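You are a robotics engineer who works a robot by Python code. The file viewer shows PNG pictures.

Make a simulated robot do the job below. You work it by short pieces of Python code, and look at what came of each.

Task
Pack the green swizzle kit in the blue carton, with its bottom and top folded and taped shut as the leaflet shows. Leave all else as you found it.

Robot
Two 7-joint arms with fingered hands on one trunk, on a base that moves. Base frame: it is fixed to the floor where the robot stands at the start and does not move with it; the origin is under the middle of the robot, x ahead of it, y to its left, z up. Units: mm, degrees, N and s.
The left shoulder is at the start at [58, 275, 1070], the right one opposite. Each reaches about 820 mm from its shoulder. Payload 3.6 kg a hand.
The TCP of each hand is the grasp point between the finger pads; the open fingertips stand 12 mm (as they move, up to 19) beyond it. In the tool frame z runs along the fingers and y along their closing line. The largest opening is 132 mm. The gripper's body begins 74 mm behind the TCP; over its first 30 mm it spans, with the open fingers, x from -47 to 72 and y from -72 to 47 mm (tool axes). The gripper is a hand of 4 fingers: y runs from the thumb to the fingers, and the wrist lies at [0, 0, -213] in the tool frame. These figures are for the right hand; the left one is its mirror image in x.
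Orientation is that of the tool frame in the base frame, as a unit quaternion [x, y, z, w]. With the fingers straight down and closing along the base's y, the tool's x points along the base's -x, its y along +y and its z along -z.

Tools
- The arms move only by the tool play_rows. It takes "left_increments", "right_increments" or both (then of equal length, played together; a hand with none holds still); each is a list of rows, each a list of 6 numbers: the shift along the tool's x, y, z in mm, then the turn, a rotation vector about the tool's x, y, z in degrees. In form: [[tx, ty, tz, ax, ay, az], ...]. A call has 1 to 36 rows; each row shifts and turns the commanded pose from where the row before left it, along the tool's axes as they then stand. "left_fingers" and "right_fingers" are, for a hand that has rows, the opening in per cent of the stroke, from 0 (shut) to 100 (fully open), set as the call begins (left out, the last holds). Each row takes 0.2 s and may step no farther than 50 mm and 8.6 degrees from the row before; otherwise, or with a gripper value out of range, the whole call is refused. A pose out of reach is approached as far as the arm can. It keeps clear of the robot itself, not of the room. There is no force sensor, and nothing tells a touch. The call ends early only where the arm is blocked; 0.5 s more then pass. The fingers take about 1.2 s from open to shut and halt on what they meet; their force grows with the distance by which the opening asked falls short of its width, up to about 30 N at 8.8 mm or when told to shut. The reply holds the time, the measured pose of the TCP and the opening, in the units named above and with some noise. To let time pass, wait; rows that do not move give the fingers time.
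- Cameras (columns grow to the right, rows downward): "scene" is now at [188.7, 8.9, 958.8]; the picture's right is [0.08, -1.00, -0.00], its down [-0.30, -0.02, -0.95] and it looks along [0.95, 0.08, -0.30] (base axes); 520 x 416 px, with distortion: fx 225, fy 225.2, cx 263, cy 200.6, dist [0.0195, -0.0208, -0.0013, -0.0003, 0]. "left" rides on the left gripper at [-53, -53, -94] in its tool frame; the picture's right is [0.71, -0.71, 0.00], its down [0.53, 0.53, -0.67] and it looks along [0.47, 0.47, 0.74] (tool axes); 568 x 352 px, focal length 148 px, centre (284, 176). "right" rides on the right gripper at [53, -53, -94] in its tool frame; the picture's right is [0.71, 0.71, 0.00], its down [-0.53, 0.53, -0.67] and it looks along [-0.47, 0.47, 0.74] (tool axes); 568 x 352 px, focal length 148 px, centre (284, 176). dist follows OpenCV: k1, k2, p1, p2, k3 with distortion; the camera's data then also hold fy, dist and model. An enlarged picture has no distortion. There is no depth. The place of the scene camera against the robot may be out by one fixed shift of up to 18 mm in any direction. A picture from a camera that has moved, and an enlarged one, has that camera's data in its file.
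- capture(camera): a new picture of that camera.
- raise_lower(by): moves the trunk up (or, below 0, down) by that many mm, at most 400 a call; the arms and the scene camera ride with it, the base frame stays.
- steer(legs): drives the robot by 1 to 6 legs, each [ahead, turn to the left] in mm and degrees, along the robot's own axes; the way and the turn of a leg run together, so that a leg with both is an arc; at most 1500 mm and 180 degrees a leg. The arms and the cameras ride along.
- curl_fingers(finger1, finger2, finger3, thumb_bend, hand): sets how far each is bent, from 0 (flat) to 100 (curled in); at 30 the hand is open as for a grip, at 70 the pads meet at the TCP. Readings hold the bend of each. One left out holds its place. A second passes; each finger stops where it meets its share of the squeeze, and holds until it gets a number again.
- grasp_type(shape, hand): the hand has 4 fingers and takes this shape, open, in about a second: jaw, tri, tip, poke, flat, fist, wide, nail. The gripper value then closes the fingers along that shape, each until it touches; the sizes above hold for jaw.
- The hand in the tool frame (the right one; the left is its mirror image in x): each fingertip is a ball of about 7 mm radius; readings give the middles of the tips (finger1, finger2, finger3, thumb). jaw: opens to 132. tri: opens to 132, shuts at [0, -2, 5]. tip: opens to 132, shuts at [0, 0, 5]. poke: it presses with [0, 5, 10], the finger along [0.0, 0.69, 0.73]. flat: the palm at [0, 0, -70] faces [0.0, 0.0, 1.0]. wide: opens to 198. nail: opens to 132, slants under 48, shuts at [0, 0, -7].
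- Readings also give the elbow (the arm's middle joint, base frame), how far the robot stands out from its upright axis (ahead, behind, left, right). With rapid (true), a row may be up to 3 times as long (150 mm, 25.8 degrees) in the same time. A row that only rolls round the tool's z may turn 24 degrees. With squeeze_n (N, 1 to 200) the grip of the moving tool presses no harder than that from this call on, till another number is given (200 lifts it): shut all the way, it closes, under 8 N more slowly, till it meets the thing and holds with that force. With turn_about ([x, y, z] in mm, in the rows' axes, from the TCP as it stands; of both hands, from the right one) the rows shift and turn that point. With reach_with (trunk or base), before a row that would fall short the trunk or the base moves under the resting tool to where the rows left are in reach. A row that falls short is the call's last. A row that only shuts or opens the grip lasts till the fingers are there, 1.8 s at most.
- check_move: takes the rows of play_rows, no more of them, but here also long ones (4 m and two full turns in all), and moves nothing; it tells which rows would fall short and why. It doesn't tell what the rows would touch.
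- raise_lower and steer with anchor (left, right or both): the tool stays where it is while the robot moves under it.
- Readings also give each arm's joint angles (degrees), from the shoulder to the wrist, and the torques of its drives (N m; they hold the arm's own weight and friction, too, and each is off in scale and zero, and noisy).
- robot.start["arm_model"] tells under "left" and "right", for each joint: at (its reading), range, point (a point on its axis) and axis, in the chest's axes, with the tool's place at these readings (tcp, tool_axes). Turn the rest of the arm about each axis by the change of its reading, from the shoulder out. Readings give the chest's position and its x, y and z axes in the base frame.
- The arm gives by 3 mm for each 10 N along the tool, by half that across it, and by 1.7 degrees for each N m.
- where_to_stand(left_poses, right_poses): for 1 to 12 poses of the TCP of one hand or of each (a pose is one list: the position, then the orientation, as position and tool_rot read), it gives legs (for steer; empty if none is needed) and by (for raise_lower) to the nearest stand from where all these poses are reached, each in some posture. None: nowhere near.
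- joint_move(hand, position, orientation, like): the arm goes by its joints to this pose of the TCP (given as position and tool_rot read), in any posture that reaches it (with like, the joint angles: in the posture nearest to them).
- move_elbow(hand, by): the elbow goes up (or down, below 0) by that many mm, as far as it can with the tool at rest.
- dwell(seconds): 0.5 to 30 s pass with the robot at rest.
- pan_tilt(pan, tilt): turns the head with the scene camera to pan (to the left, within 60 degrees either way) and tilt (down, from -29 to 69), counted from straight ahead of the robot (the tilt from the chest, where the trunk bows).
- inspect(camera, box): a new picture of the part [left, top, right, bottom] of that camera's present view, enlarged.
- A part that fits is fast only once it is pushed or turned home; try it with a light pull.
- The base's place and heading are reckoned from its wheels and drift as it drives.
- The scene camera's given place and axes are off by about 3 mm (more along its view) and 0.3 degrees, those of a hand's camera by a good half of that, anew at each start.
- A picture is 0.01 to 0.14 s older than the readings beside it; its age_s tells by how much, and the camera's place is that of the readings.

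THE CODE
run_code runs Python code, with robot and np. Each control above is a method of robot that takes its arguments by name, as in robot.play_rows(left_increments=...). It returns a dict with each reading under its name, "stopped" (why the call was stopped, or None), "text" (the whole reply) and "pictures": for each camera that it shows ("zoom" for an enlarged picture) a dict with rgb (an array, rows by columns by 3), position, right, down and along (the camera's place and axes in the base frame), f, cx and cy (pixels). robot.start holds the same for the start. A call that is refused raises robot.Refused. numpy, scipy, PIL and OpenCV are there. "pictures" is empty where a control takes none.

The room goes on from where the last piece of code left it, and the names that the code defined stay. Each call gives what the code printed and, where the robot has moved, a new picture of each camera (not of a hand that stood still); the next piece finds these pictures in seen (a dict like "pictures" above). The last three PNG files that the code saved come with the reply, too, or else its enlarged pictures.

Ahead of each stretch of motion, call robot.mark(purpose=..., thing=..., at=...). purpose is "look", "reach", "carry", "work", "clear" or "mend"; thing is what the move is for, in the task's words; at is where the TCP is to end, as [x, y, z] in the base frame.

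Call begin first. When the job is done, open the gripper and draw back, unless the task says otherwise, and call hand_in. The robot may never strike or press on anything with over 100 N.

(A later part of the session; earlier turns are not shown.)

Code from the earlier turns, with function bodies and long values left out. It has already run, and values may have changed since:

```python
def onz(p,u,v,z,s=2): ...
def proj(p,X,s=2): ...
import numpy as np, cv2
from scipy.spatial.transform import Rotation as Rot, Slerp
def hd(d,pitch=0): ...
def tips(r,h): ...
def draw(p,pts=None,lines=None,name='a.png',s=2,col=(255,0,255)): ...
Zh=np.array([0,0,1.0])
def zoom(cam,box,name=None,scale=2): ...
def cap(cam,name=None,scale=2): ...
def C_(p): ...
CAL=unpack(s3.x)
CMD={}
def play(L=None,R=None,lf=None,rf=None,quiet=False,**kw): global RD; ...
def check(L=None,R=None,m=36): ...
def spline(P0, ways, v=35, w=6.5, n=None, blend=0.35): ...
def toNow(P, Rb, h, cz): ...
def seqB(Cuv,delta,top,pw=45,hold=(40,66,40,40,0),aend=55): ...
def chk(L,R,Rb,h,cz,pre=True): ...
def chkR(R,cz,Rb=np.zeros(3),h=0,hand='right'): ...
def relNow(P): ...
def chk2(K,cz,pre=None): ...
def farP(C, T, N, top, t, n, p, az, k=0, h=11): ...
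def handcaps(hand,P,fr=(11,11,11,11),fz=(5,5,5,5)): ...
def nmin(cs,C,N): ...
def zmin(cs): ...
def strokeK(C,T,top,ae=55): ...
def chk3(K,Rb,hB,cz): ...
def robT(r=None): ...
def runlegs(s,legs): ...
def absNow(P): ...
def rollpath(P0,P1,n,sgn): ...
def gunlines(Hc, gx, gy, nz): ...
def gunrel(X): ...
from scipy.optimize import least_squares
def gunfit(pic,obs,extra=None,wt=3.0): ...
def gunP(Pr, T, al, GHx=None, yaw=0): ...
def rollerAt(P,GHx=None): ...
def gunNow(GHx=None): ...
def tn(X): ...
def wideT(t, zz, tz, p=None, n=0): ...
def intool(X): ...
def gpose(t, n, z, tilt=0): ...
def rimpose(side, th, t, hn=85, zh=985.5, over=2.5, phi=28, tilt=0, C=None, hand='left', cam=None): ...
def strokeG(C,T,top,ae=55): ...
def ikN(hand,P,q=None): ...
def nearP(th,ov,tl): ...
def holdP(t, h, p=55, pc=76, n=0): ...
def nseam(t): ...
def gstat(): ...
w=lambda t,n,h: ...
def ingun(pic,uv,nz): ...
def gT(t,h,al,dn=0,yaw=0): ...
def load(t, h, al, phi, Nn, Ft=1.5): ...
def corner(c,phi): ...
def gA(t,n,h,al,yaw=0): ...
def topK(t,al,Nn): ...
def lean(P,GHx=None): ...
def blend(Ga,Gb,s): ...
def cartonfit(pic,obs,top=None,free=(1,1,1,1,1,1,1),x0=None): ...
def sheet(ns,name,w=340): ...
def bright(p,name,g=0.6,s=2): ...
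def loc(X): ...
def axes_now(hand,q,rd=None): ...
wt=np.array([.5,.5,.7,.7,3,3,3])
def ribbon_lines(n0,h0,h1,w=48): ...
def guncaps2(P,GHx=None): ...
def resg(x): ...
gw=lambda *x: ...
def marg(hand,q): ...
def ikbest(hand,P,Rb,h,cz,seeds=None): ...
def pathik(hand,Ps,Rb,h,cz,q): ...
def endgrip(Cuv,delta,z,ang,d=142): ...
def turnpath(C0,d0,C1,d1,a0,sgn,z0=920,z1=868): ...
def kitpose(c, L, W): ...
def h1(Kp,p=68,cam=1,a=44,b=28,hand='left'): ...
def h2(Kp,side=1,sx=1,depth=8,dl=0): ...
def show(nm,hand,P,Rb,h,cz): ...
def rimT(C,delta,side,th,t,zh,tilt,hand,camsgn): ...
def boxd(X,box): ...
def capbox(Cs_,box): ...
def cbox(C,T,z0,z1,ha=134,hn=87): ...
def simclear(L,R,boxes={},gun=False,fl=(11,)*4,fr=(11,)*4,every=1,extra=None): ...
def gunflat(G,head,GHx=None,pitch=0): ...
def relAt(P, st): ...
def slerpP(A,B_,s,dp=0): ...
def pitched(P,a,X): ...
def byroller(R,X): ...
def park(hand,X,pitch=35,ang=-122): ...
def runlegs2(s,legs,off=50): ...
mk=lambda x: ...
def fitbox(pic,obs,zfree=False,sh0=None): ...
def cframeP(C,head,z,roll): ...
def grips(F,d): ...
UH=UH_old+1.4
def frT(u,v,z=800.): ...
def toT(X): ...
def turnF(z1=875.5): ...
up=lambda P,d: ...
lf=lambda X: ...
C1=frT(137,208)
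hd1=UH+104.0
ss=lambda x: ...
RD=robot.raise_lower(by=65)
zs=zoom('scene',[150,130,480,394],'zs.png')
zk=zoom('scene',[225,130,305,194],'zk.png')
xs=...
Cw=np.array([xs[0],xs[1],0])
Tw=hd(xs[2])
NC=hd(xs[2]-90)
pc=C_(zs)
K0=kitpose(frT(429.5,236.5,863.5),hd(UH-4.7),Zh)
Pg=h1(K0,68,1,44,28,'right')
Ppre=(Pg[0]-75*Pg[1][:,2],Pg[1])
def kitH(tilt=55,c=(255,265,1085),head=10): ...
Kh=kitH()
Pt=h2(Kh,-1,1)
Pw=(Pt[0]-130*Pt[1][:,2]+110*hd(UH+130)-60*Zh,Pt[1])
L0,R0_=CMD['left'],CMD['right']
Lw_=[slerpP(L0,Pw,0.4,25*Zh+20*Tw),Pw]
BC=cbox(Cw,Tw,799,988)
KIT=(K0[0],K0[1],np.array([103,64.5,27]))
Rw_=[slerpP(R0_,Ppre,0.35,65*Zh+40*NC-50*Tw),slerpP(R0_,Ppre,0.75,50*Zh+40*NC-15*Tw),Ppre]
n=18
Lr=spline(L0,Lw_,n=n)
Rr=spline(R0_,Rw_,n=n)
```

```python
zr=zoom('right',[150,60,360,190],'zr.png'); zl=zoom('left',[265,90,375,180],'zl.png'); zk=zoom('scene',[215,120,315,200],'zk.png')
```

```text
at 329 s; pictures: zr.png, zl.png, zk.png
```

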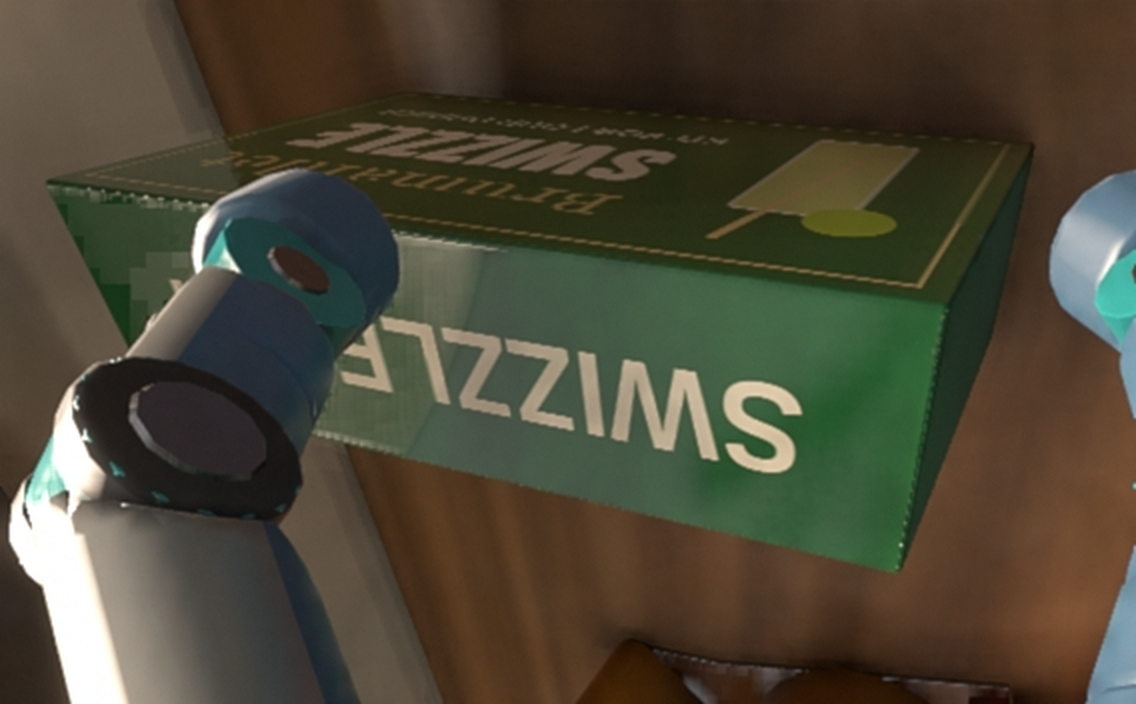

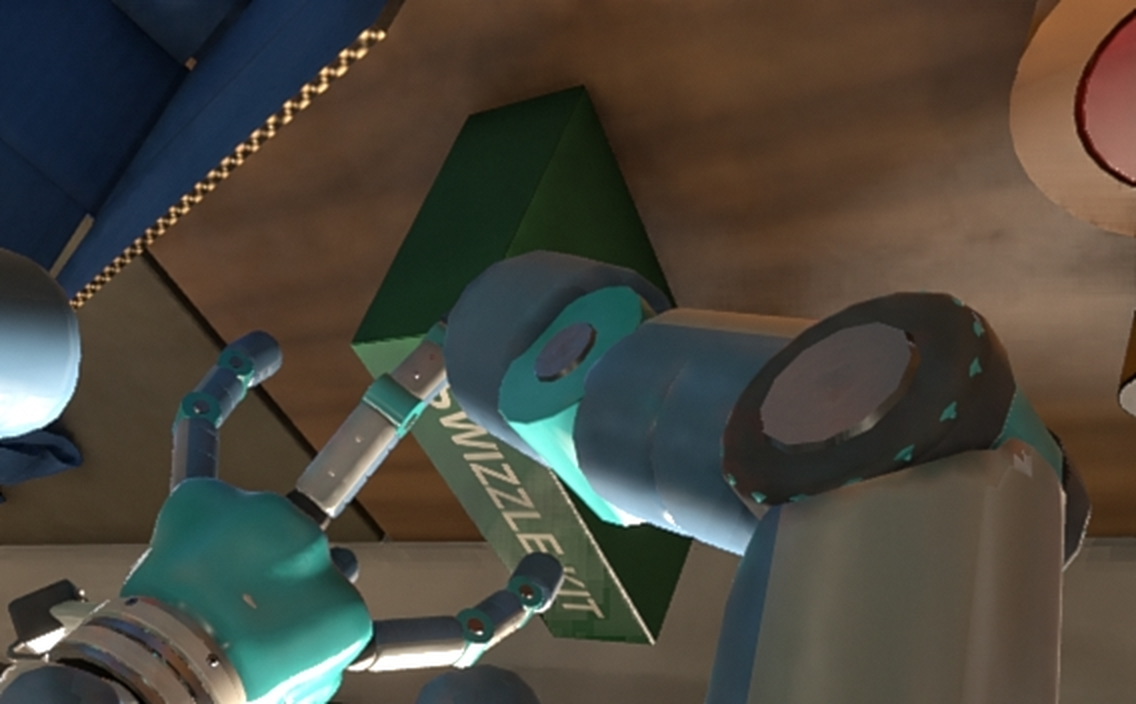

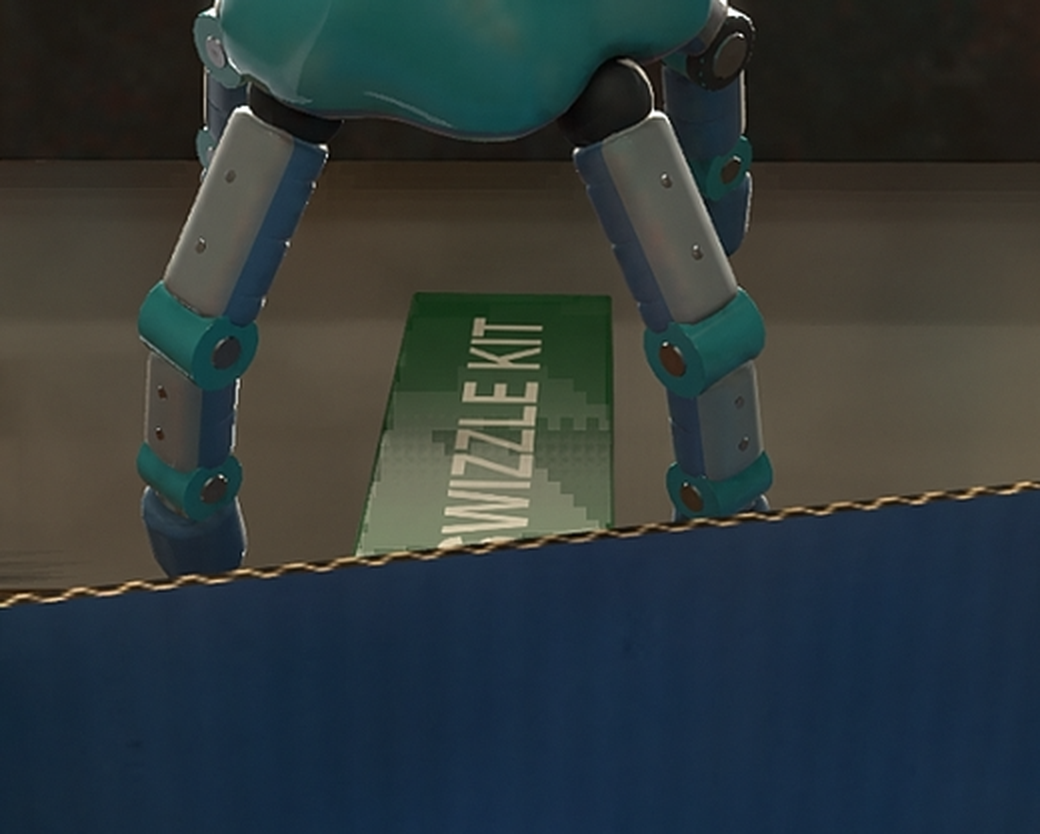

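```python
OBS=[(zr,[((-1,-1,1),(948,305)),((-1,1,1),(900,572)),((-1,-1,0),(1033,145)),((1,-1,1),(47,182)),((1,-1,0),(395,92))]),
     (zl,[((-1,1,0),(584,86)),((-1,-1,0),(471,115)),((-1,-1,1),(353,346)),((1,1,1),(654,643)),((1,-1,1),(553,635))]),
     (zk,[((1,1,1),(415,293)),((1,-1,1),(611,296))])]
def kitfit(OBS,wo=1.0):
    pcs=[C_(p) for p,_ in OBS]
    def res(x):
        e=[]
        for j,(pc,(_,ob)) in enumerate(zip(pcs,OBS)):
            for (a,b,c),uv in ob:
                X=np.array([x[0],x[1],799+c*x[5]])+a*x[3]/2*hd(x[2])+b*x[4]/2*hd(x[2]+90)+x[6+3*j:9+3*j]
                e+=list((proj(pc,X)[0]-uv)/2)
        return np.r_[e,x[6:]*wo/2.5]
    s=least_squares(res,np.r_[K0[0][:2],UH-4.7,206,54,129,np.zeros(3*len(OBS))]); x=s.x
    print('table',toT(np.array([x[0],x[1],0]))[:2].round(1),'head',(x[2]-UH).round(1),'size',x[3:6].round(1),'off',x[6:].round(1),'res',s.fun[:-3*len(OBS)].round(1)); return x
xa=kitfit(OBS); xb=kitfit(OBS[:1]); xc=kitfit(OBS[1:2])
```

```text
table [426.7 232.5] head -4.7 size [210.   53.7 127.4] off [ 0.9  0.6  1.1 -0.6 -4.5  0.7 -0.3  3.9  1.7] res [-0.2  1.1 -0.6 -0.7  0.3 -0.  -1.2 -1.   2.8  0.2 -0.6  0.2 -1.7  1.3 -0.3 -1.6  1.8  0.1  2.   0.3 -0.   0.1  0.3  0. ]
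table [429.5 234.1] head -4.6 size [213.   55.3 126.3] off [0. 0. 0.] res [ 0.3 -0.2 -0.3 -0.1  0.   0.3 -0.3 -0.7  0.4  1.2]
table [423.2 228.8] head -5.0 size [206.7  52.9 129.9] off [ 0. -0. -0.] res [ 0.2 -0.3 -0.2  0.3 -0.  -0.  -0.4 -0.1  0.3  0.1]
at 329 s; pictures: none, as the robot has not moved
```

```python
KL,KW,KT=209,128,54
K0=kitpose(frT(427.5,233.5,799+KW/2),hd(UH-4.7),Zh)
Pg=h1(K0,68,1,46,28,'right')
Rr=spline(CMD['right'],[(Pg[0]-45*Pg[1][:,2],Pg[1]),Pg],v=15)
robot.mark(purpose='reach',thing='green swizzle kit',at=Pg[0].round().tolist())
r=play(None,Rr)
r=play(None,[Pg]*4,rf=0)
print(RD['right_fingertips'],RD['right_bend']); pr=cap('right','r.png')
```

```text
t=330.4 stopped=None
 right p=[933.6  16.2 915.2] err=[-0.3  1.8 11.6] rot=[-0.8 -2.1 -0.4] w=117.6 q=[  87.   25. -107.   60.  -99.   54.  125.]
     tq=[5.91, 7.23, 0.04, -1.84, 0.49, -0.15, 0.11]
t=336.5 stopped=None
 right p=[935.6  12.2 904.5] err=[ 1.7 -2.2  0.9] rot=[0.  0.1 0.2] w=4.0 q=[  86.   26. -107.   60.  -97.   53.  122.]
     tq=[14.92, 6.83, 3.69, -1.94, -0.16, 0.0, 0.03]
[[6.4, 0.6, 7.4], [-0.4, 9.1, 7.6], [-6.0, 0.1, 7.8], [0.1, -14.7, 4.9]] [69.0, 67.0, 69.0, 65.0]
at 336 s; pictures: scene, right, r.png
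```

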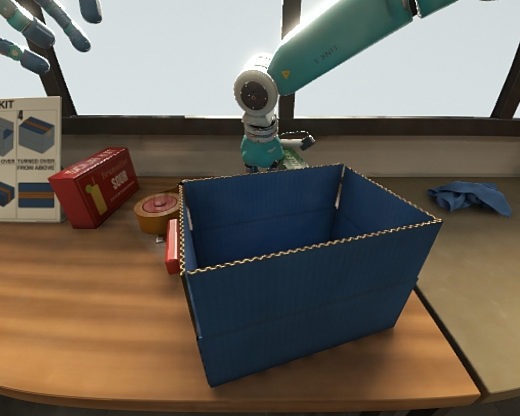

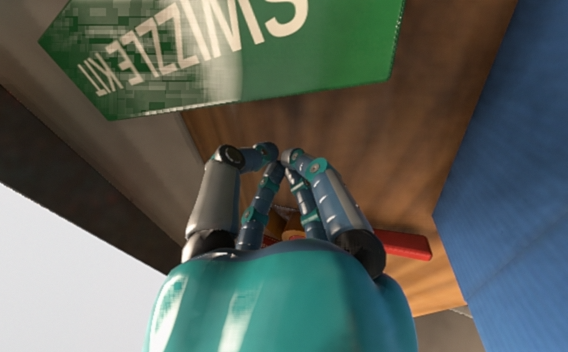

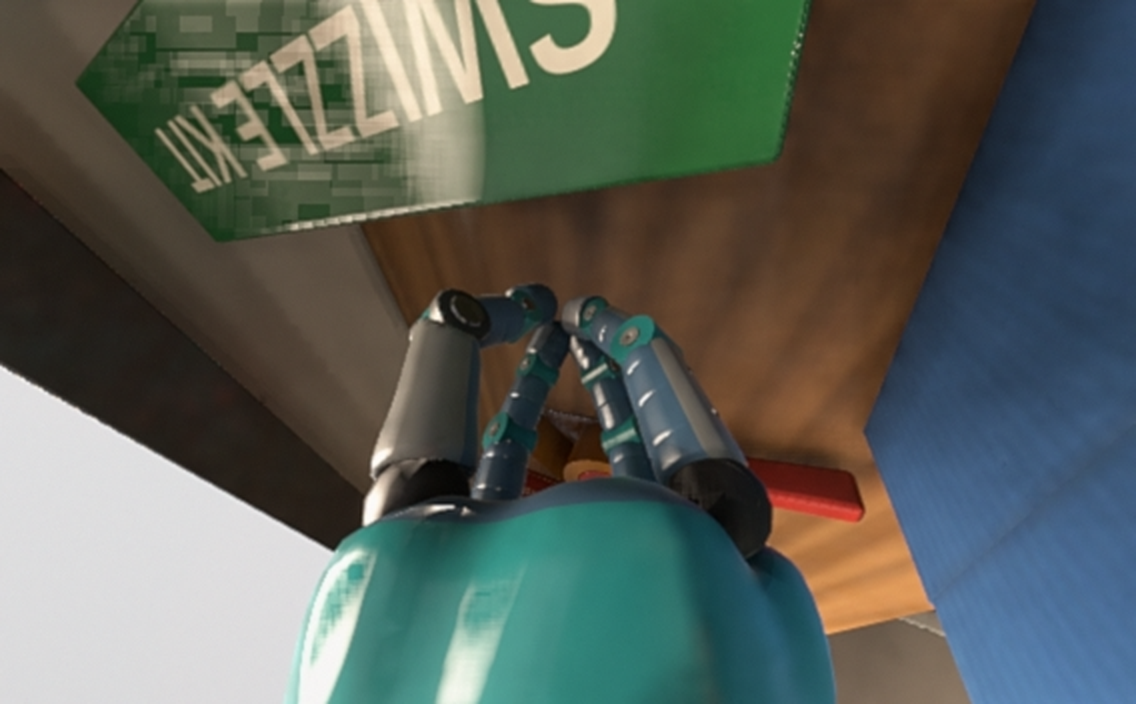

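```python
dt=np.array([5.91, 7.23, 0.04, -1.84, 0.49, -0.15, 0.11])-np.array([14.5, 7.0, 3.8, -1.85, -0.17, 0.0, 0.02])
ax,tcp=axes_now('right',[87,25,-107,60,-99,54,125])
Jt=np.array([np.r_[np.cross(a,(tcp-p)/1000),a] for a,p in ax]); wv=np.linalg.lstsq(Jt*wt[:,None],-dt*wt,rcond=None)[0]
B=K0[1].T; print('force L,W,right',(B@wv[:3]).round(1),'moment',(B@wv[3:]).round(2),'lever',(B@np.cross(wv[:3],wv[3:])/(wv[:3]@wv[:3])*1000).round())
print('Pg axes in kit frame\n',(B@Pg[1]).round(2))
zl=zoom('left',[240,80,400,200],'zl.png'); zk=zoom('scene',[220,100,350,204],'zk.png')
```

```text
force L,W,right [-6.9 16.6 -1.4] moment [-0.5 -0.1  0.6] lever [32. 16. 28.]
Pg axes in kit frame
 [[-0.7 -0.7  0.4]
 [-0.3 -0.3 -0.9]
 [ 0.7 -0.7  0. ]]
at 336 s; pictures: zl.png, zk.png
```

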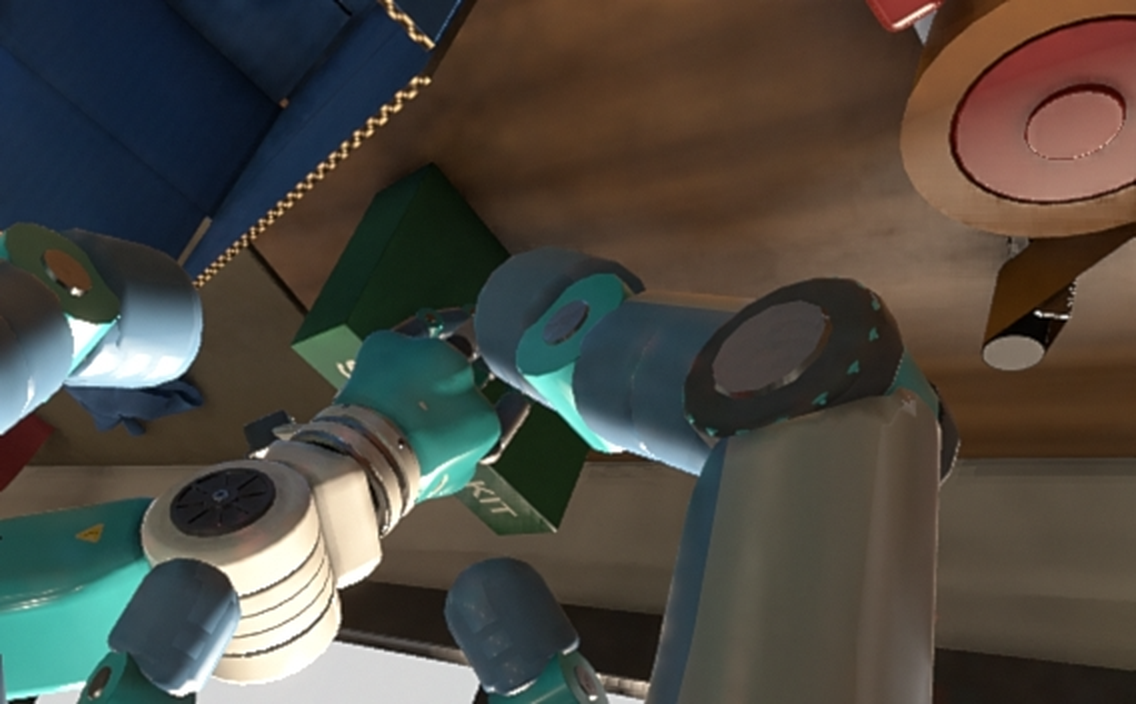

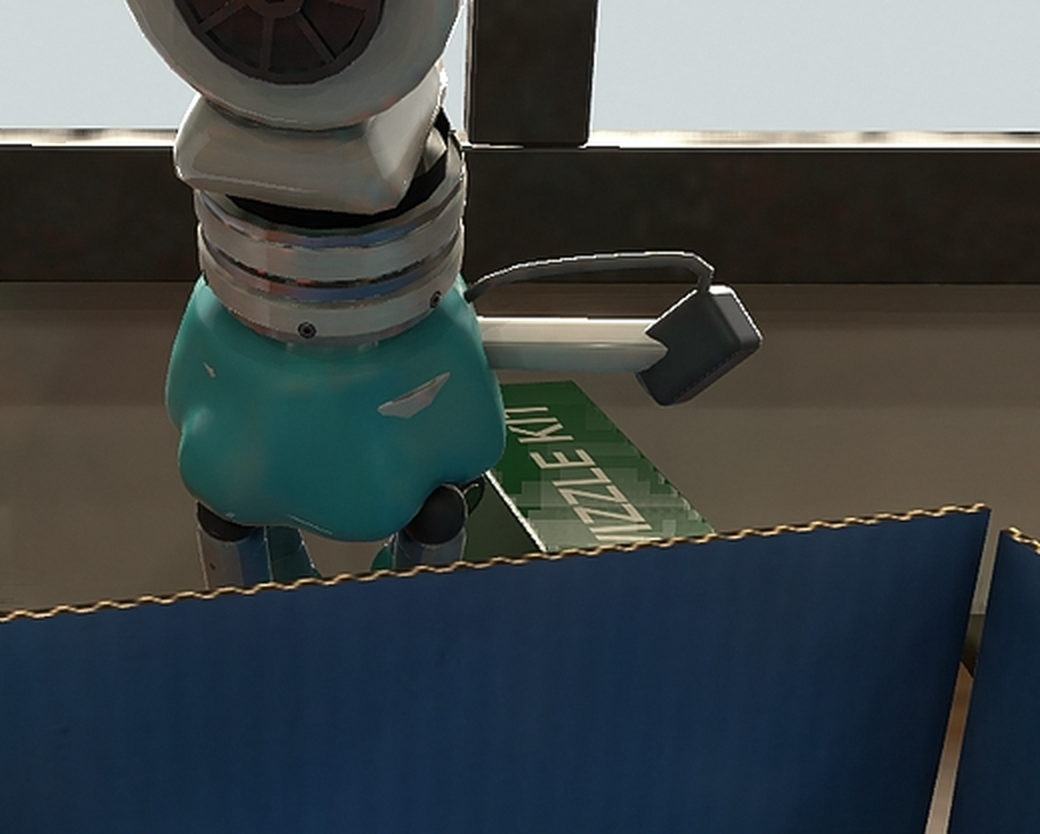

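```python
tp=[Pg[0]+Pg[1]@np.array(t,float) for t in [(65,0,5),(0,65,5),(-65,0,5),(0,-65,5)]]
print('planned tips in kit frame',[(K0[1].T@(t-K0[0])).round(1) for t in tp])
print('Pg',toT(Pg[0]),'K0',toT(K0[0]), K0[1].round(2))
kl=lambda Kp:[[Kp[0]+Kp[1]@np.array([a*KL/2,w*KW/2,b*KT/2]) for a,b in [(-1,-1),(1,-1),(1,1),(-1,1),(-1,-1)]] for w in (-1,1)]
draw(C_(zr),lines=kl(K0)+[[t,t-75*Pg[1][:,2]] for t in tp],name='a.png')
pr=cap('right'); draw(C_(pr),pts=tips(RD,'right'),lines=kl(K0),name='b.png')
OBS=[(pr,[((-1,1,1),(779,160)),((1,1,1),(218,241)),((1,-1,1),(76,85))]),
     (zl,[((-1,1,0),(432,162)),((-1,-1,0),(388,183)),((-1,-1,1),(292,346)),((-1,1,1),(345,326)),((1,1,1),(556,531)),((1,-1,1),(495,533))]),
     (zk,[((1,-1,1),(572,380))])]
xa=kitfit(OBS)
```

```text
planned tips in kit frame [array([-101.1,   18.8,   46. ]), array([-101.1,   18.8,  -46. ]), array([-15.9,  53.2, -46. ]), array([-15.9,  53.2,  46. ])]
Pg [367.3 238.4 903.6] K0 [427.5 233.5 863. ] [[ 1.   0.   0.2]
 [ 0.2  0.  -1. ]
 [-0.   1.   0. ]]
table [420.  160.1] head 7.5 size [201.8  50.5 133. ] off [ 2.6 -0.6 -1.9 -2.1 -2.7  1.  -0.5  3.3 -0.1] res [ 0.2  0.  -1.1 -0.1  0.6  0.3  2.3 -2.3 -2.6  2.6  0.8  0.4 -0.   0.3 -1.1 -0.8  1.2  0.   0.4  0. ]
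at 336 s; pictures: a.png, b.png
```

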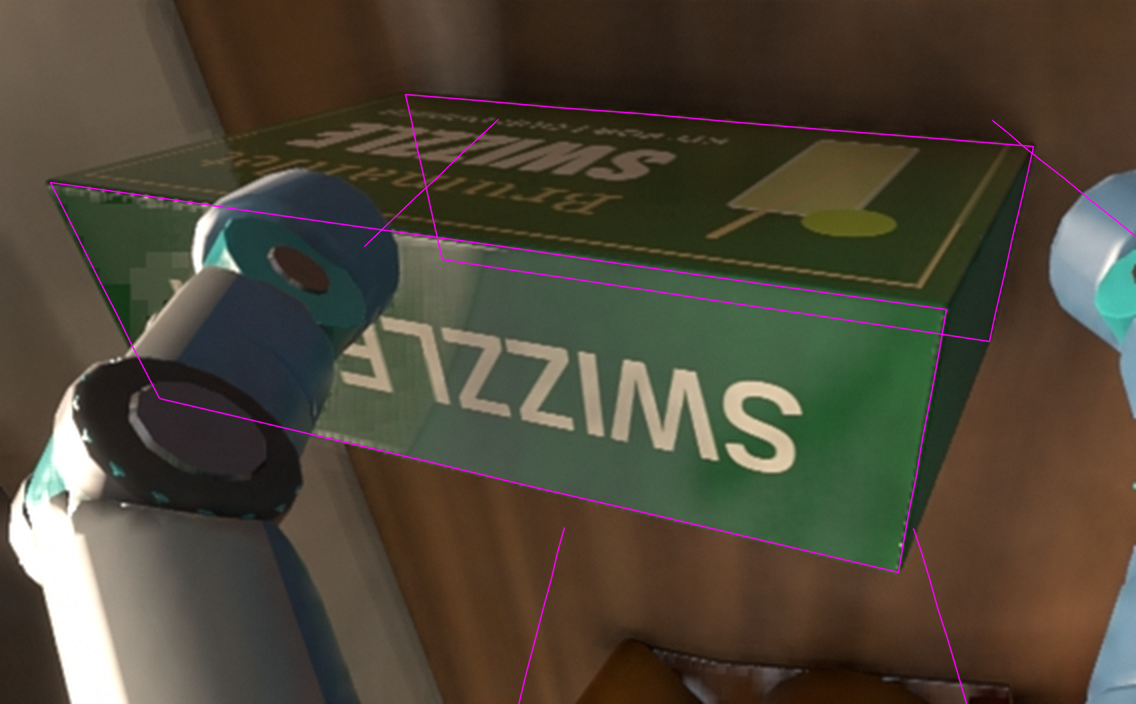

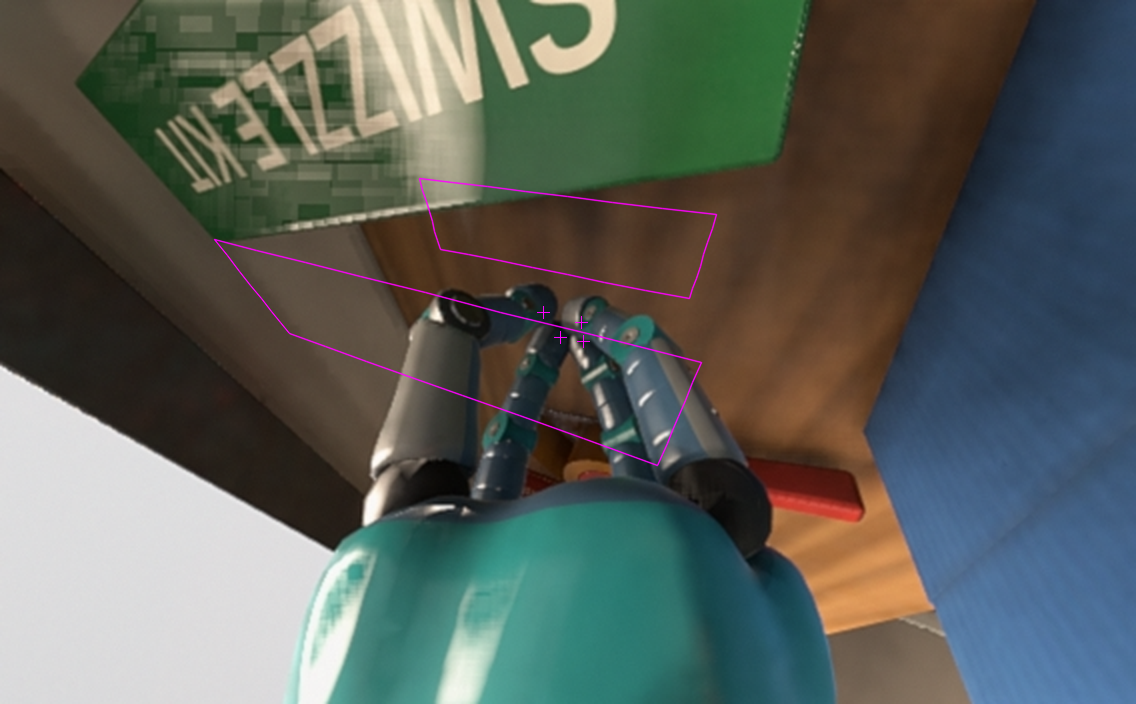

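```python
for P in [Ppre]+Rr: print((K0[1].T@(P[0]-K0[0])).round(1),np.degrees(Rot.from_matrix(Pg[1].T@P[1]).as_rotvec()).round(1))
print(r['text'][:1500])
z3=zoom('right',[170,110,400,300],'z3.png')
```

```text
[-87.2 111.2  -3.2] [0. 0. 0.]
[-83.1  99.3  -1.9] [0. 0. 0.]
[-78.9  87.5  -0.9] [0. 0. 0.]
[-74.4  75.7  -0.2] [0. 0. 0.]
[-69.8  64.    0. ] [0. 0. 0.]
[-65.1  52.3  -0. ] [0. 0. 0.]
[-60.4  40.6   0. ] [0. 0. 0.]
time: 336.5
left_position: [684.5, 142.2, 1152.4]
left_tool_rot: [0.926, 0.23, 0.071, 0.292]
left_width: 54.6
left_shape: jaw
left_bend: [53.0, 53.0, 54.0, 54.0]
left_fingertips: [[-34.8, 0.0, 4.7], [-0.6, 34.3, 5.0], [34.5, 0.4, 4.7], [0.3, -34.7, 4.9]]
left_joint angles: [115.1, 51.7, -111.4, 93.1, -27.0, 46.3, 119.9]
left_joint torques: [14.25, 3.82, 4.0, -1.75, 0.23, -0.05, 0.08]
left_elbow: [357.6, 318.3, 1419.3]
right_position: [935.6, 12.2, 904.5]
right_tool_rot: [-0.477, 0.858, -0.052, 0.183]
right_width: 4.0
right_shape: jaw
right_bend: [69.0, 67.0, 69.0, 65.0]
right_fingertips: [[6.4, 0.6, 7.4], [-0.4, 9.1, 7.6], [-6.0, 0.1, 7.8], [0.1, -14.7, 4.9]]
right_joint angles: [86.1, 26.1, -106.6, 59.5, -97.4, 52.6, 122.4]
right_joint torques: [14.92, 6.83, 3.69, -1.94, -0.16, 0.0, 0.03]
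right_elbow: [771.0, -249.1, 1239.9]
right joints allow a turn about the tool's z of: [50.0, -290.0]
trunk travel left (down, up): [-522.0, 154.0]
robot x, y, heading: [307.5, -167.8, 30.7]
stands out: [655.0, 259.0, 468.0, 385.0]
chest position: [313.3, -164.7, 1244.7]
chest axes: [[0.8577, 0.5141, -0.0082], [-0.5142, 0.8577, 0.0], [0.007, 0.0042, 1.0]]
head pan, tilt: [-15.9, 30.0]
at 336 s; pictures: z3.png
```

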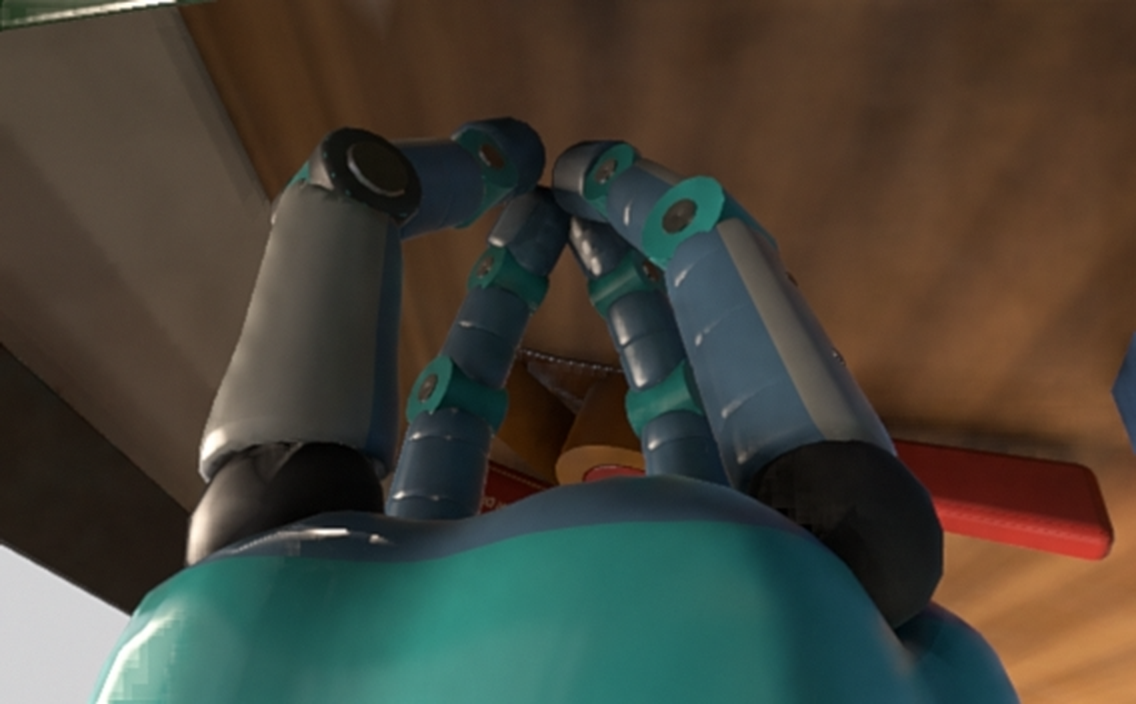

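```python
print(CAL)
for nm,p in (('right',pr),('left',zl),('scene',zk)):
    c=C_(p); Rm=np.array([c['right'],c['down'],c['along']]); R0m=np.array([p['right'],p['down'],p['along']])
    print(nm,'shift(cam axes)',(R0m@(np.array(c['position'])-p['position'])).round(1),'rot',np.degrees(Rot.from_matrix(R0m@Rm.T).as_rotvec()).round(2),c['f'],p['f'])
draw(z3,pts=tips(RD,'right'),name='a.png')
OBS0=[(zr,[((-1,-1,1),(948,305)),((-1,1,1),(900,572)),((-1,-1,0),(1033,145)),((1,-1,1),(47,182)),((1,-1,0),(395,92))])]
_C=C_; C_=lambda p:p
xb=kitfit(OBS0); xb=kitfit(OBS[:2]); C_=_C
```

```text
{'shift': array([  7.3, -10.2, -12.8]), 's': array([-0.6,  2.7, -1. , -0.1,  0.1, -0.1]), 'r': array([-0. , -1.5, -1.3, -0.1,  0.1, -0.1]), 'l': array([-1.2,  0.3, -0.3, -0.1, -0.1,  0.1])}
right shift(cam axes) [-0.  -1.5 -1.3] rot [-0.1  0.1 -0.1] 148.5 148.5
left shift(cam axes) [-1.2  0.3 -0.3] rot [-0.1 -0.1  0.1] 435.5 435.5
scene shift(cam axes) [ 7.3  8.8 13.9] rot [-0.1  0.1 -0.1] 901.6 901.6
table [429.7 235.6] head -4.7 size [213.   55.3 126.3] off [ 0. -0.  0.] res [ 0.3 -0.3 -0.3 -0.1 -0.   0.4 -0.4 -0.7  0.5  1.3]
table [419.9 159.7] head 7.4 size [201.9  50.7 132.6] off [ 2.3  1.3 -1.5 -2.3 -1.3 -0.2] res [ 0.2 -0.  -1.  -0.1  0.5  0.2  2.5 -2.1 -2.6  2.7  0.7  0.1  0.1  0.  -1.4 -0.5  0.8  0.3]
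at 336 s; pictures: a.png
```

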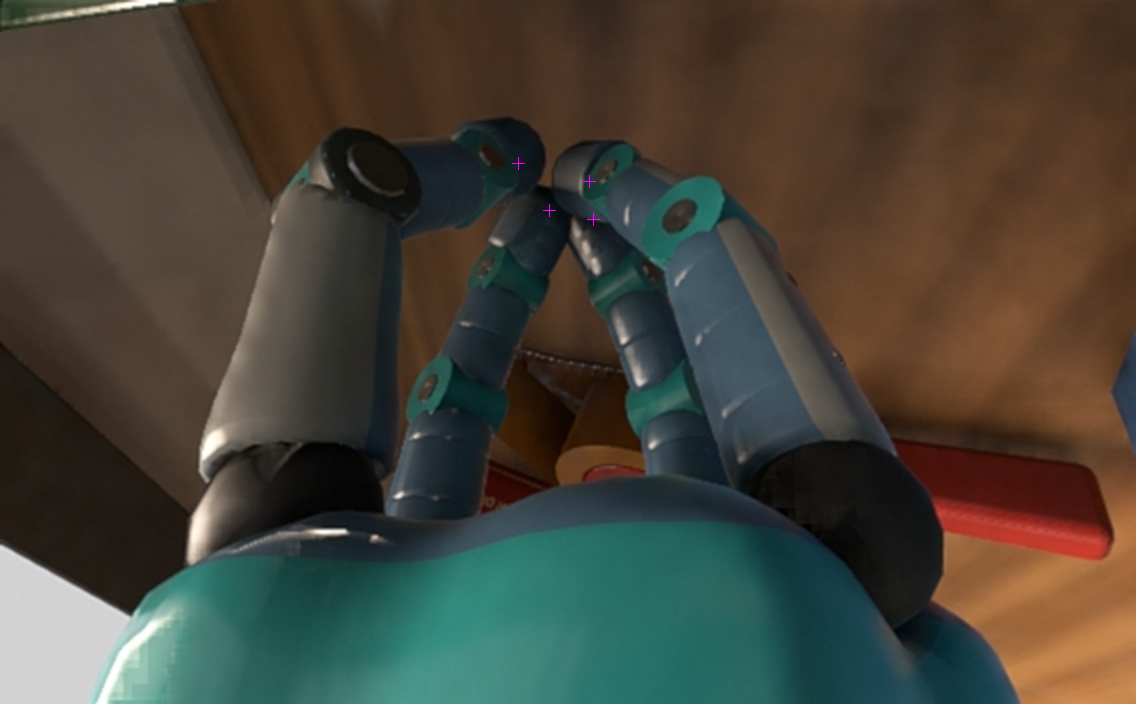

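```python
KL,KW,KT=206,129,53
K0=kitpose(frT(421,160,799+KW/2),hd(UH+7.5),Zh); KIT=(K0[0],K0[1],np.array([KL/2,KW/2,KT/2]))
Pg=h1(K0,70,1,50,28,'right'); P0=CMD['right']
Pa=up(P0,45); Pb=up(slerpP(P0,Pg,0.15),82); Pc=up(slerpP(P0,Pg,0.9),85); Pd=up(Pg,66)
R1=spline(P0,[Pa,up(P0,75)],v=22); R2=spline(R1[-1],[up(slerpP(P0,Pg,0.6),82),Pd],v=18)
simclear(None,R1,{'carton':BC,'kit':KIT},fr=(11,)*4); simclear(None,R2,{'carton':BC,'kit':KIT},fr=(73,)*4)
robot.mark(purpose='mend',thing='green swizzle kit, pushed aside by the first grip',at=Pg[0].round().tolist())
r=play(None,R1); r=play(None,R2,rf=100)
zr=zoom('right',[120,30,420,260],'zr.png'); zl=zoom('left',[240,80,360,170],'zl.png'); zk=zoom('scene',[240,110,350,198],'zk.png')
```

```text
ik left ((0,), 0)
   margin left ((44,), 0)
   ik right ((0,), 0)
   margin right ((48,), 3)
   right-body ((230, 'fore', 'chest'), 0)
   right-carton ((57, 'cam'), 0)
   right-kit ((27, 'f1p'), 0)
   L-R ((141, 'f2p', 'wrist'), 3)
   q end [ 108.   53. -101.   93.  -38.   50.  127.] [  85.   32.  -89.   66. -105.   67.  120.]
   ik left ((0,), 0)
   margin left ((44,), 0)
   ik right ((0,), 0)
   margin right ((50,), 1)
   right-body ((248, 'fore', 'chest'), 0)
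   right-carton ((48, 'f1p'), 4)
   right-kit ((18, 'f1'), 3)
   L-R ((159, 'f2p', 'wrist'), 0)
   q end [ 108.   53. -101.   93.  -38.   50.  127.] [  80.   48.  -87.   78. -105.   62.  103.]
t=337.7 stopped=None
 right p=[933.9  11.2 979.8] err=[ 0.  -3.2  1.2] rot=[-0.  -0.1  0.2] w=0.5 q=[  93.   32. -104.   68.  -94.   59.  122.]
     tq=[14.4, 6.48, 4.3, -2.47, -0.13, 0.01, -0.02]
t=339.2 stopped=None
 right p=[959.6 -67.8 971.8] err=[ 0.3 -0.4  1.1] rot=[ 0.2 -0.3  0.2] w=130.8 q=[  91.   47. -105.   79.  -94.   51.  106.]
     tq=[13.93, 5.6, 4.5, -2.17, -0.13, -0.01, 0.05]
at 339 s; pictures: scene, right, zr.png, zl.png, zk.png
```

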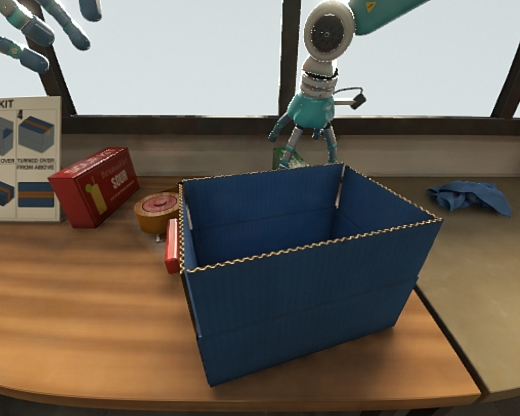

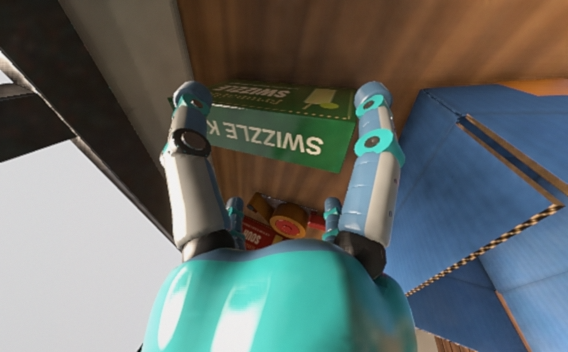

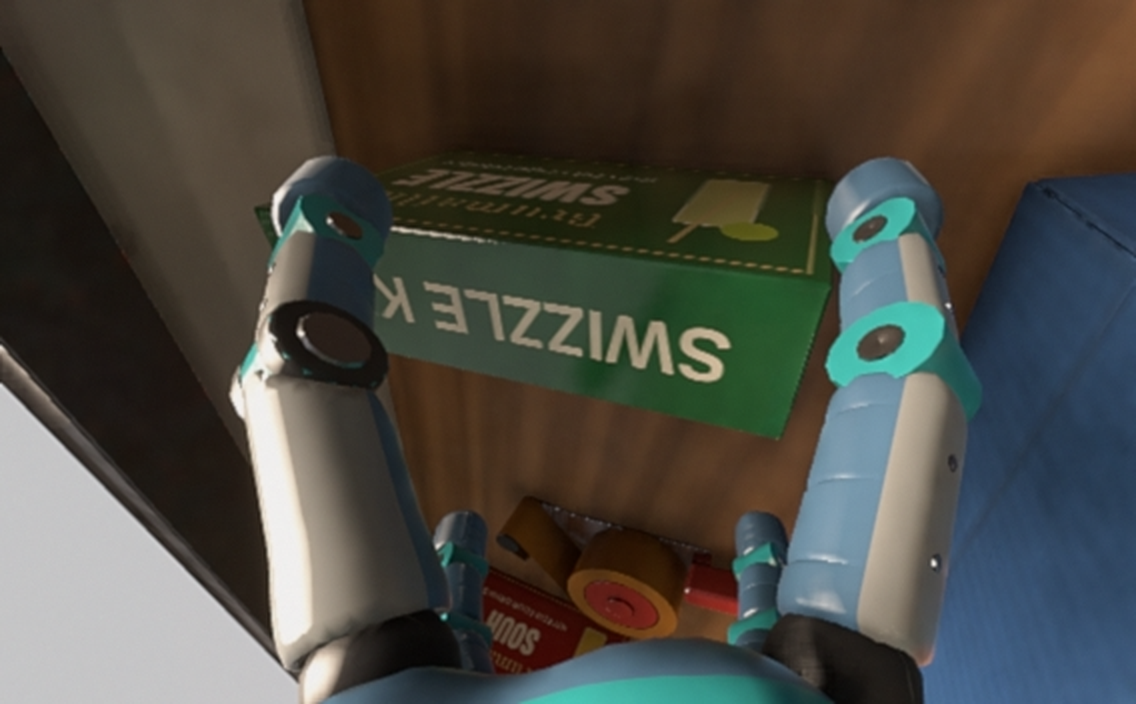

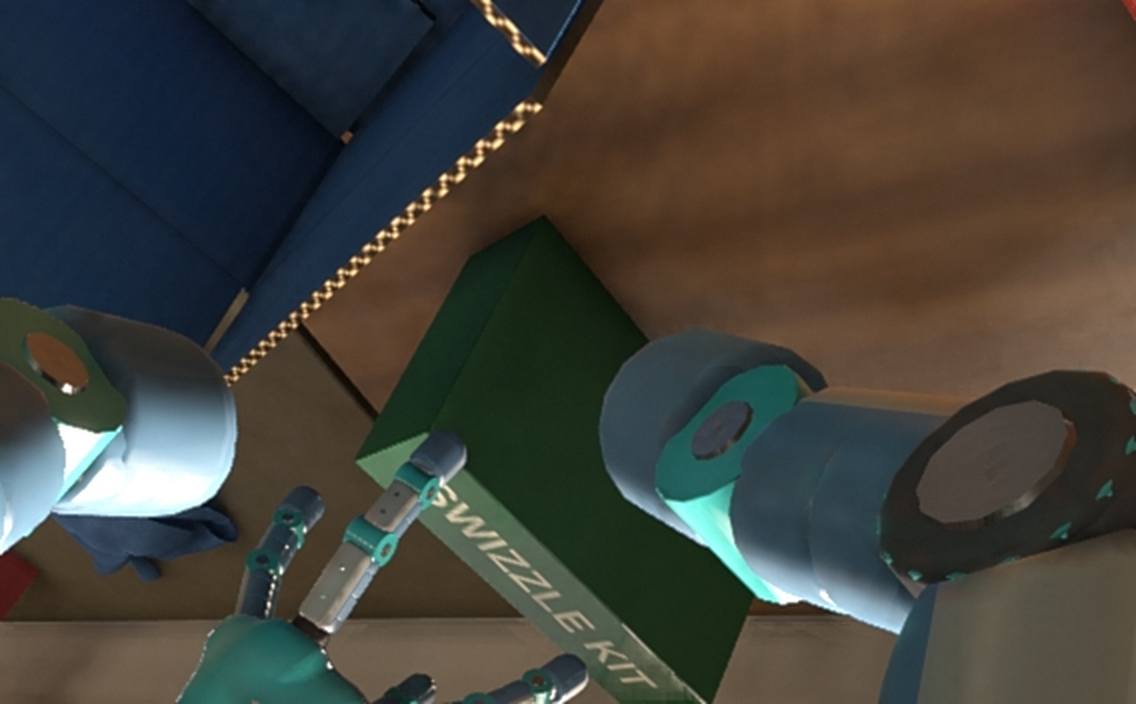

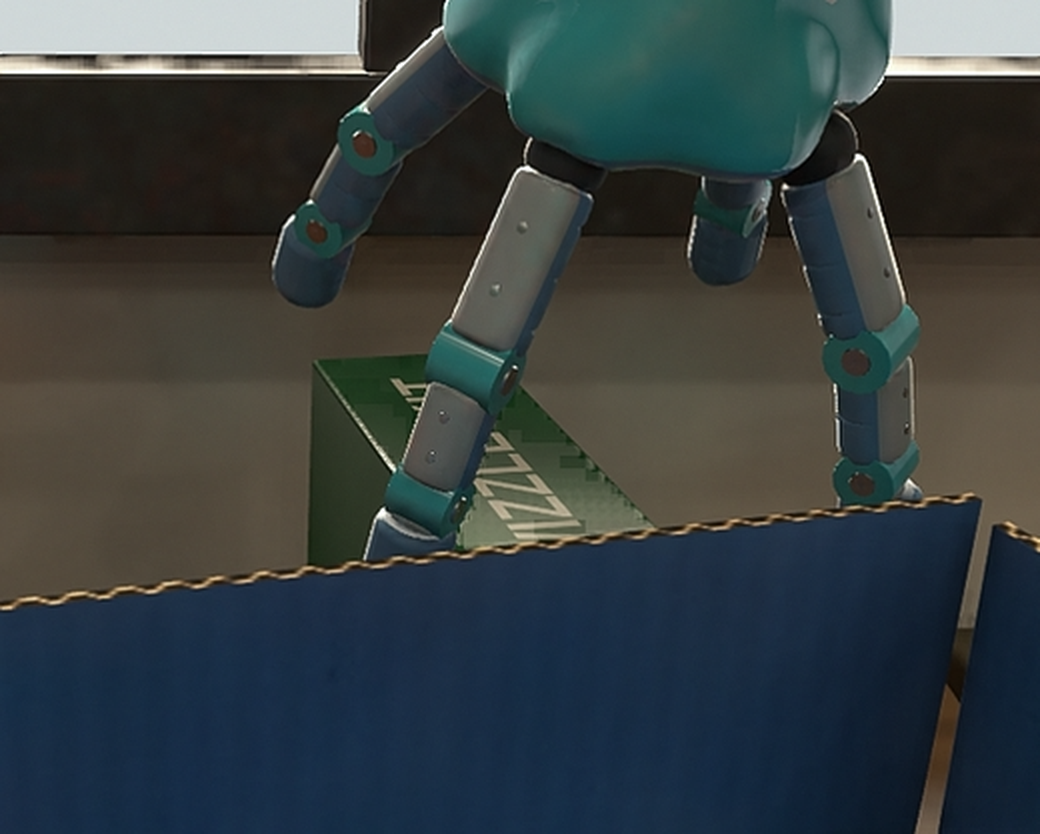

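```python
OBS=[(zr,[((-1,-1,1),(830,283)),((-1,1,1),(778,438)),((1,-1,1),(254,208)),((1,-1,0),(462,151))]),
     (zl,[((-1,1,0),(543,215)),((-1,-1,0),(470,256)),((-1,-1,1),(357,461)),((-1,1,1),(428,431))]),
     (zk,[((1,1,1),(313,361))])]
xa=kitfit(OBS)
tp=tips(RD,'right'); print([(K0[1].T@(t-K0[0])).round(1) for t in tp])
draw(C_(zl),pts=tp,lines=kl(K0),name='a.png'); draw(C_(zk),pts=tp,lines=kl(K0),name='b.png'); draw(C_(zr),pts=tp,lines=kl(K0)+[[t,t-66*Zh] for t in tp],name='c.png')
```

```text
table [422.5 157.4] head 8.0 size [203.   53.6 130.4] off [ 2.1 -1.   1.7 -1.2 -4.6 -0.5 -0.9  5.5  0.9] res [-0.2 -0.3  0.6  0.4  1.1  0.5 -1.9 -0.6  1.3 -0.8  0.6  0.3 -0.6  0.1 -0.6  0.6  0.5  0.1]
[array([-100.5,   85.5,   51.4]), array([-101.6,   85.8,  -51.1]), array([ -5.6, 121.1, -50. ]), array([ -3.7, 121.1,  51.2])]
at 339 s; pictures: a.png, b.png, c.png
```

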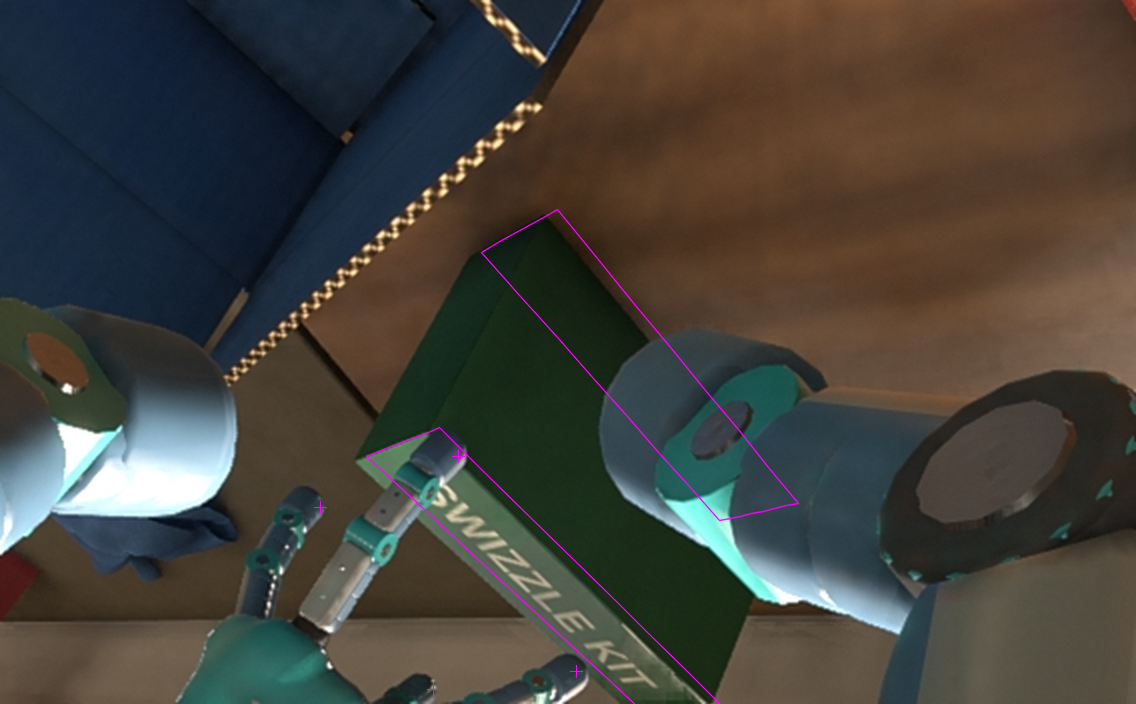

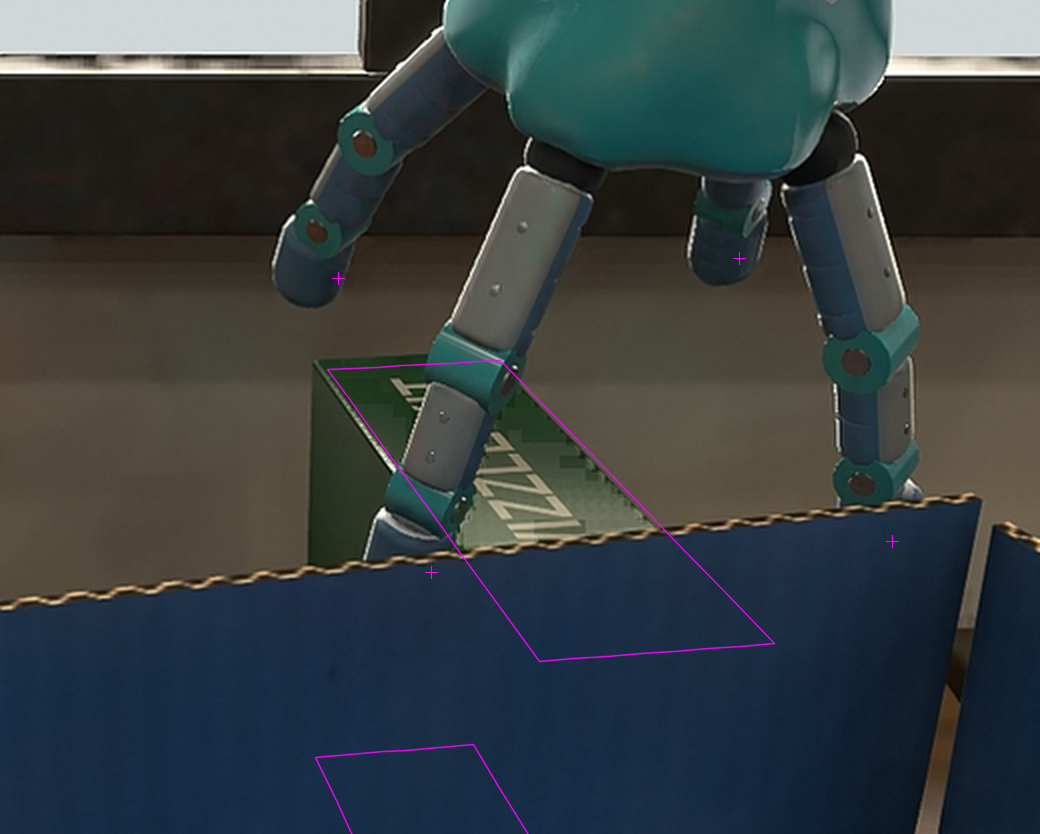

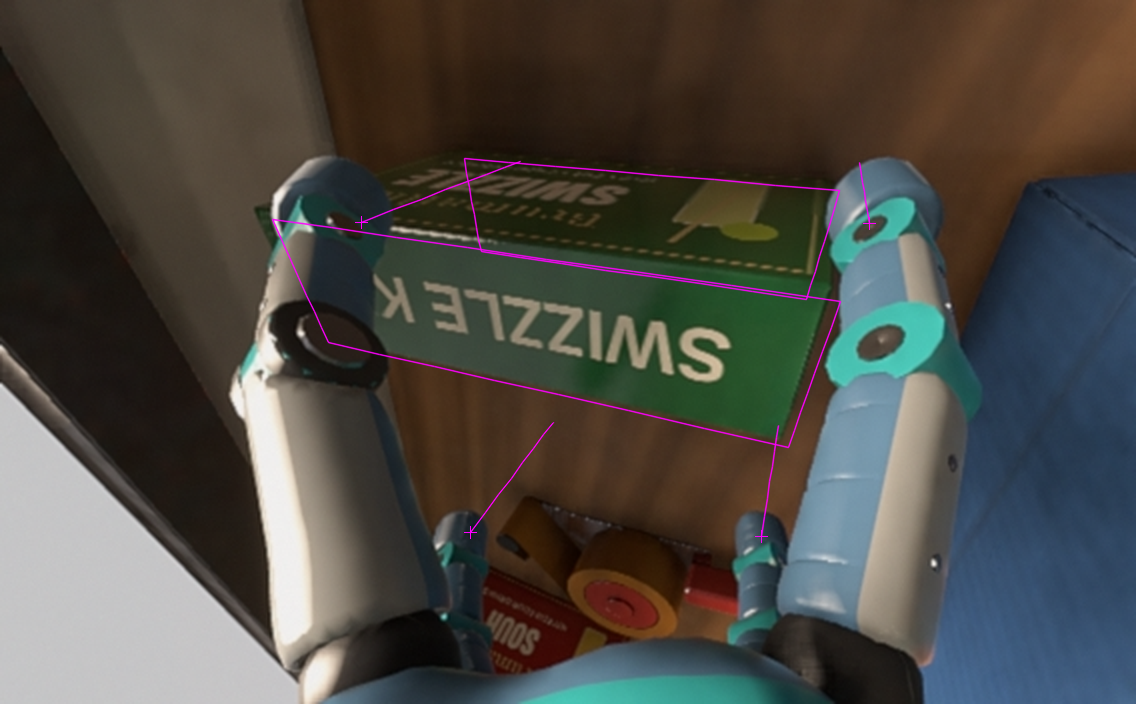

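```python
K0=kitpose(frT(423.5,157,799+KW/2),hd(UH+8),Zh); KIT=(K0[0],K0[1],np.array([KL/2,KW/2,KT/2]))
Pg=h1(K0,70,1,50,28,'right')
robot.mark(purpose='reach',thing='green swizzle kit',at=Pg[0].round().tolist())
r=play(None,spline(CMD['right'],[up(Pg,45),up(Pg,20)],v=10))
zr=zoom('right',[120,30,420,260],'zr.png'); zl=zoom('left',[240,80,360,170],'zl.png')
```

```text
t=340.5 stopped=None
 right p=[963.  -71.2 924.8] err=[ 0.2 -1.3  0.1] rot=[-0.  -0.3 -0. ] w=130.8 q=[  86.   44. -106.   75.  -96.   47.  105.]
     tq=[14.25, 6.73, 4.18, -1.38, -0.19, -0.07, 0.03]
at 341 s; pictures: scene, right, zr.png, zl.png
```

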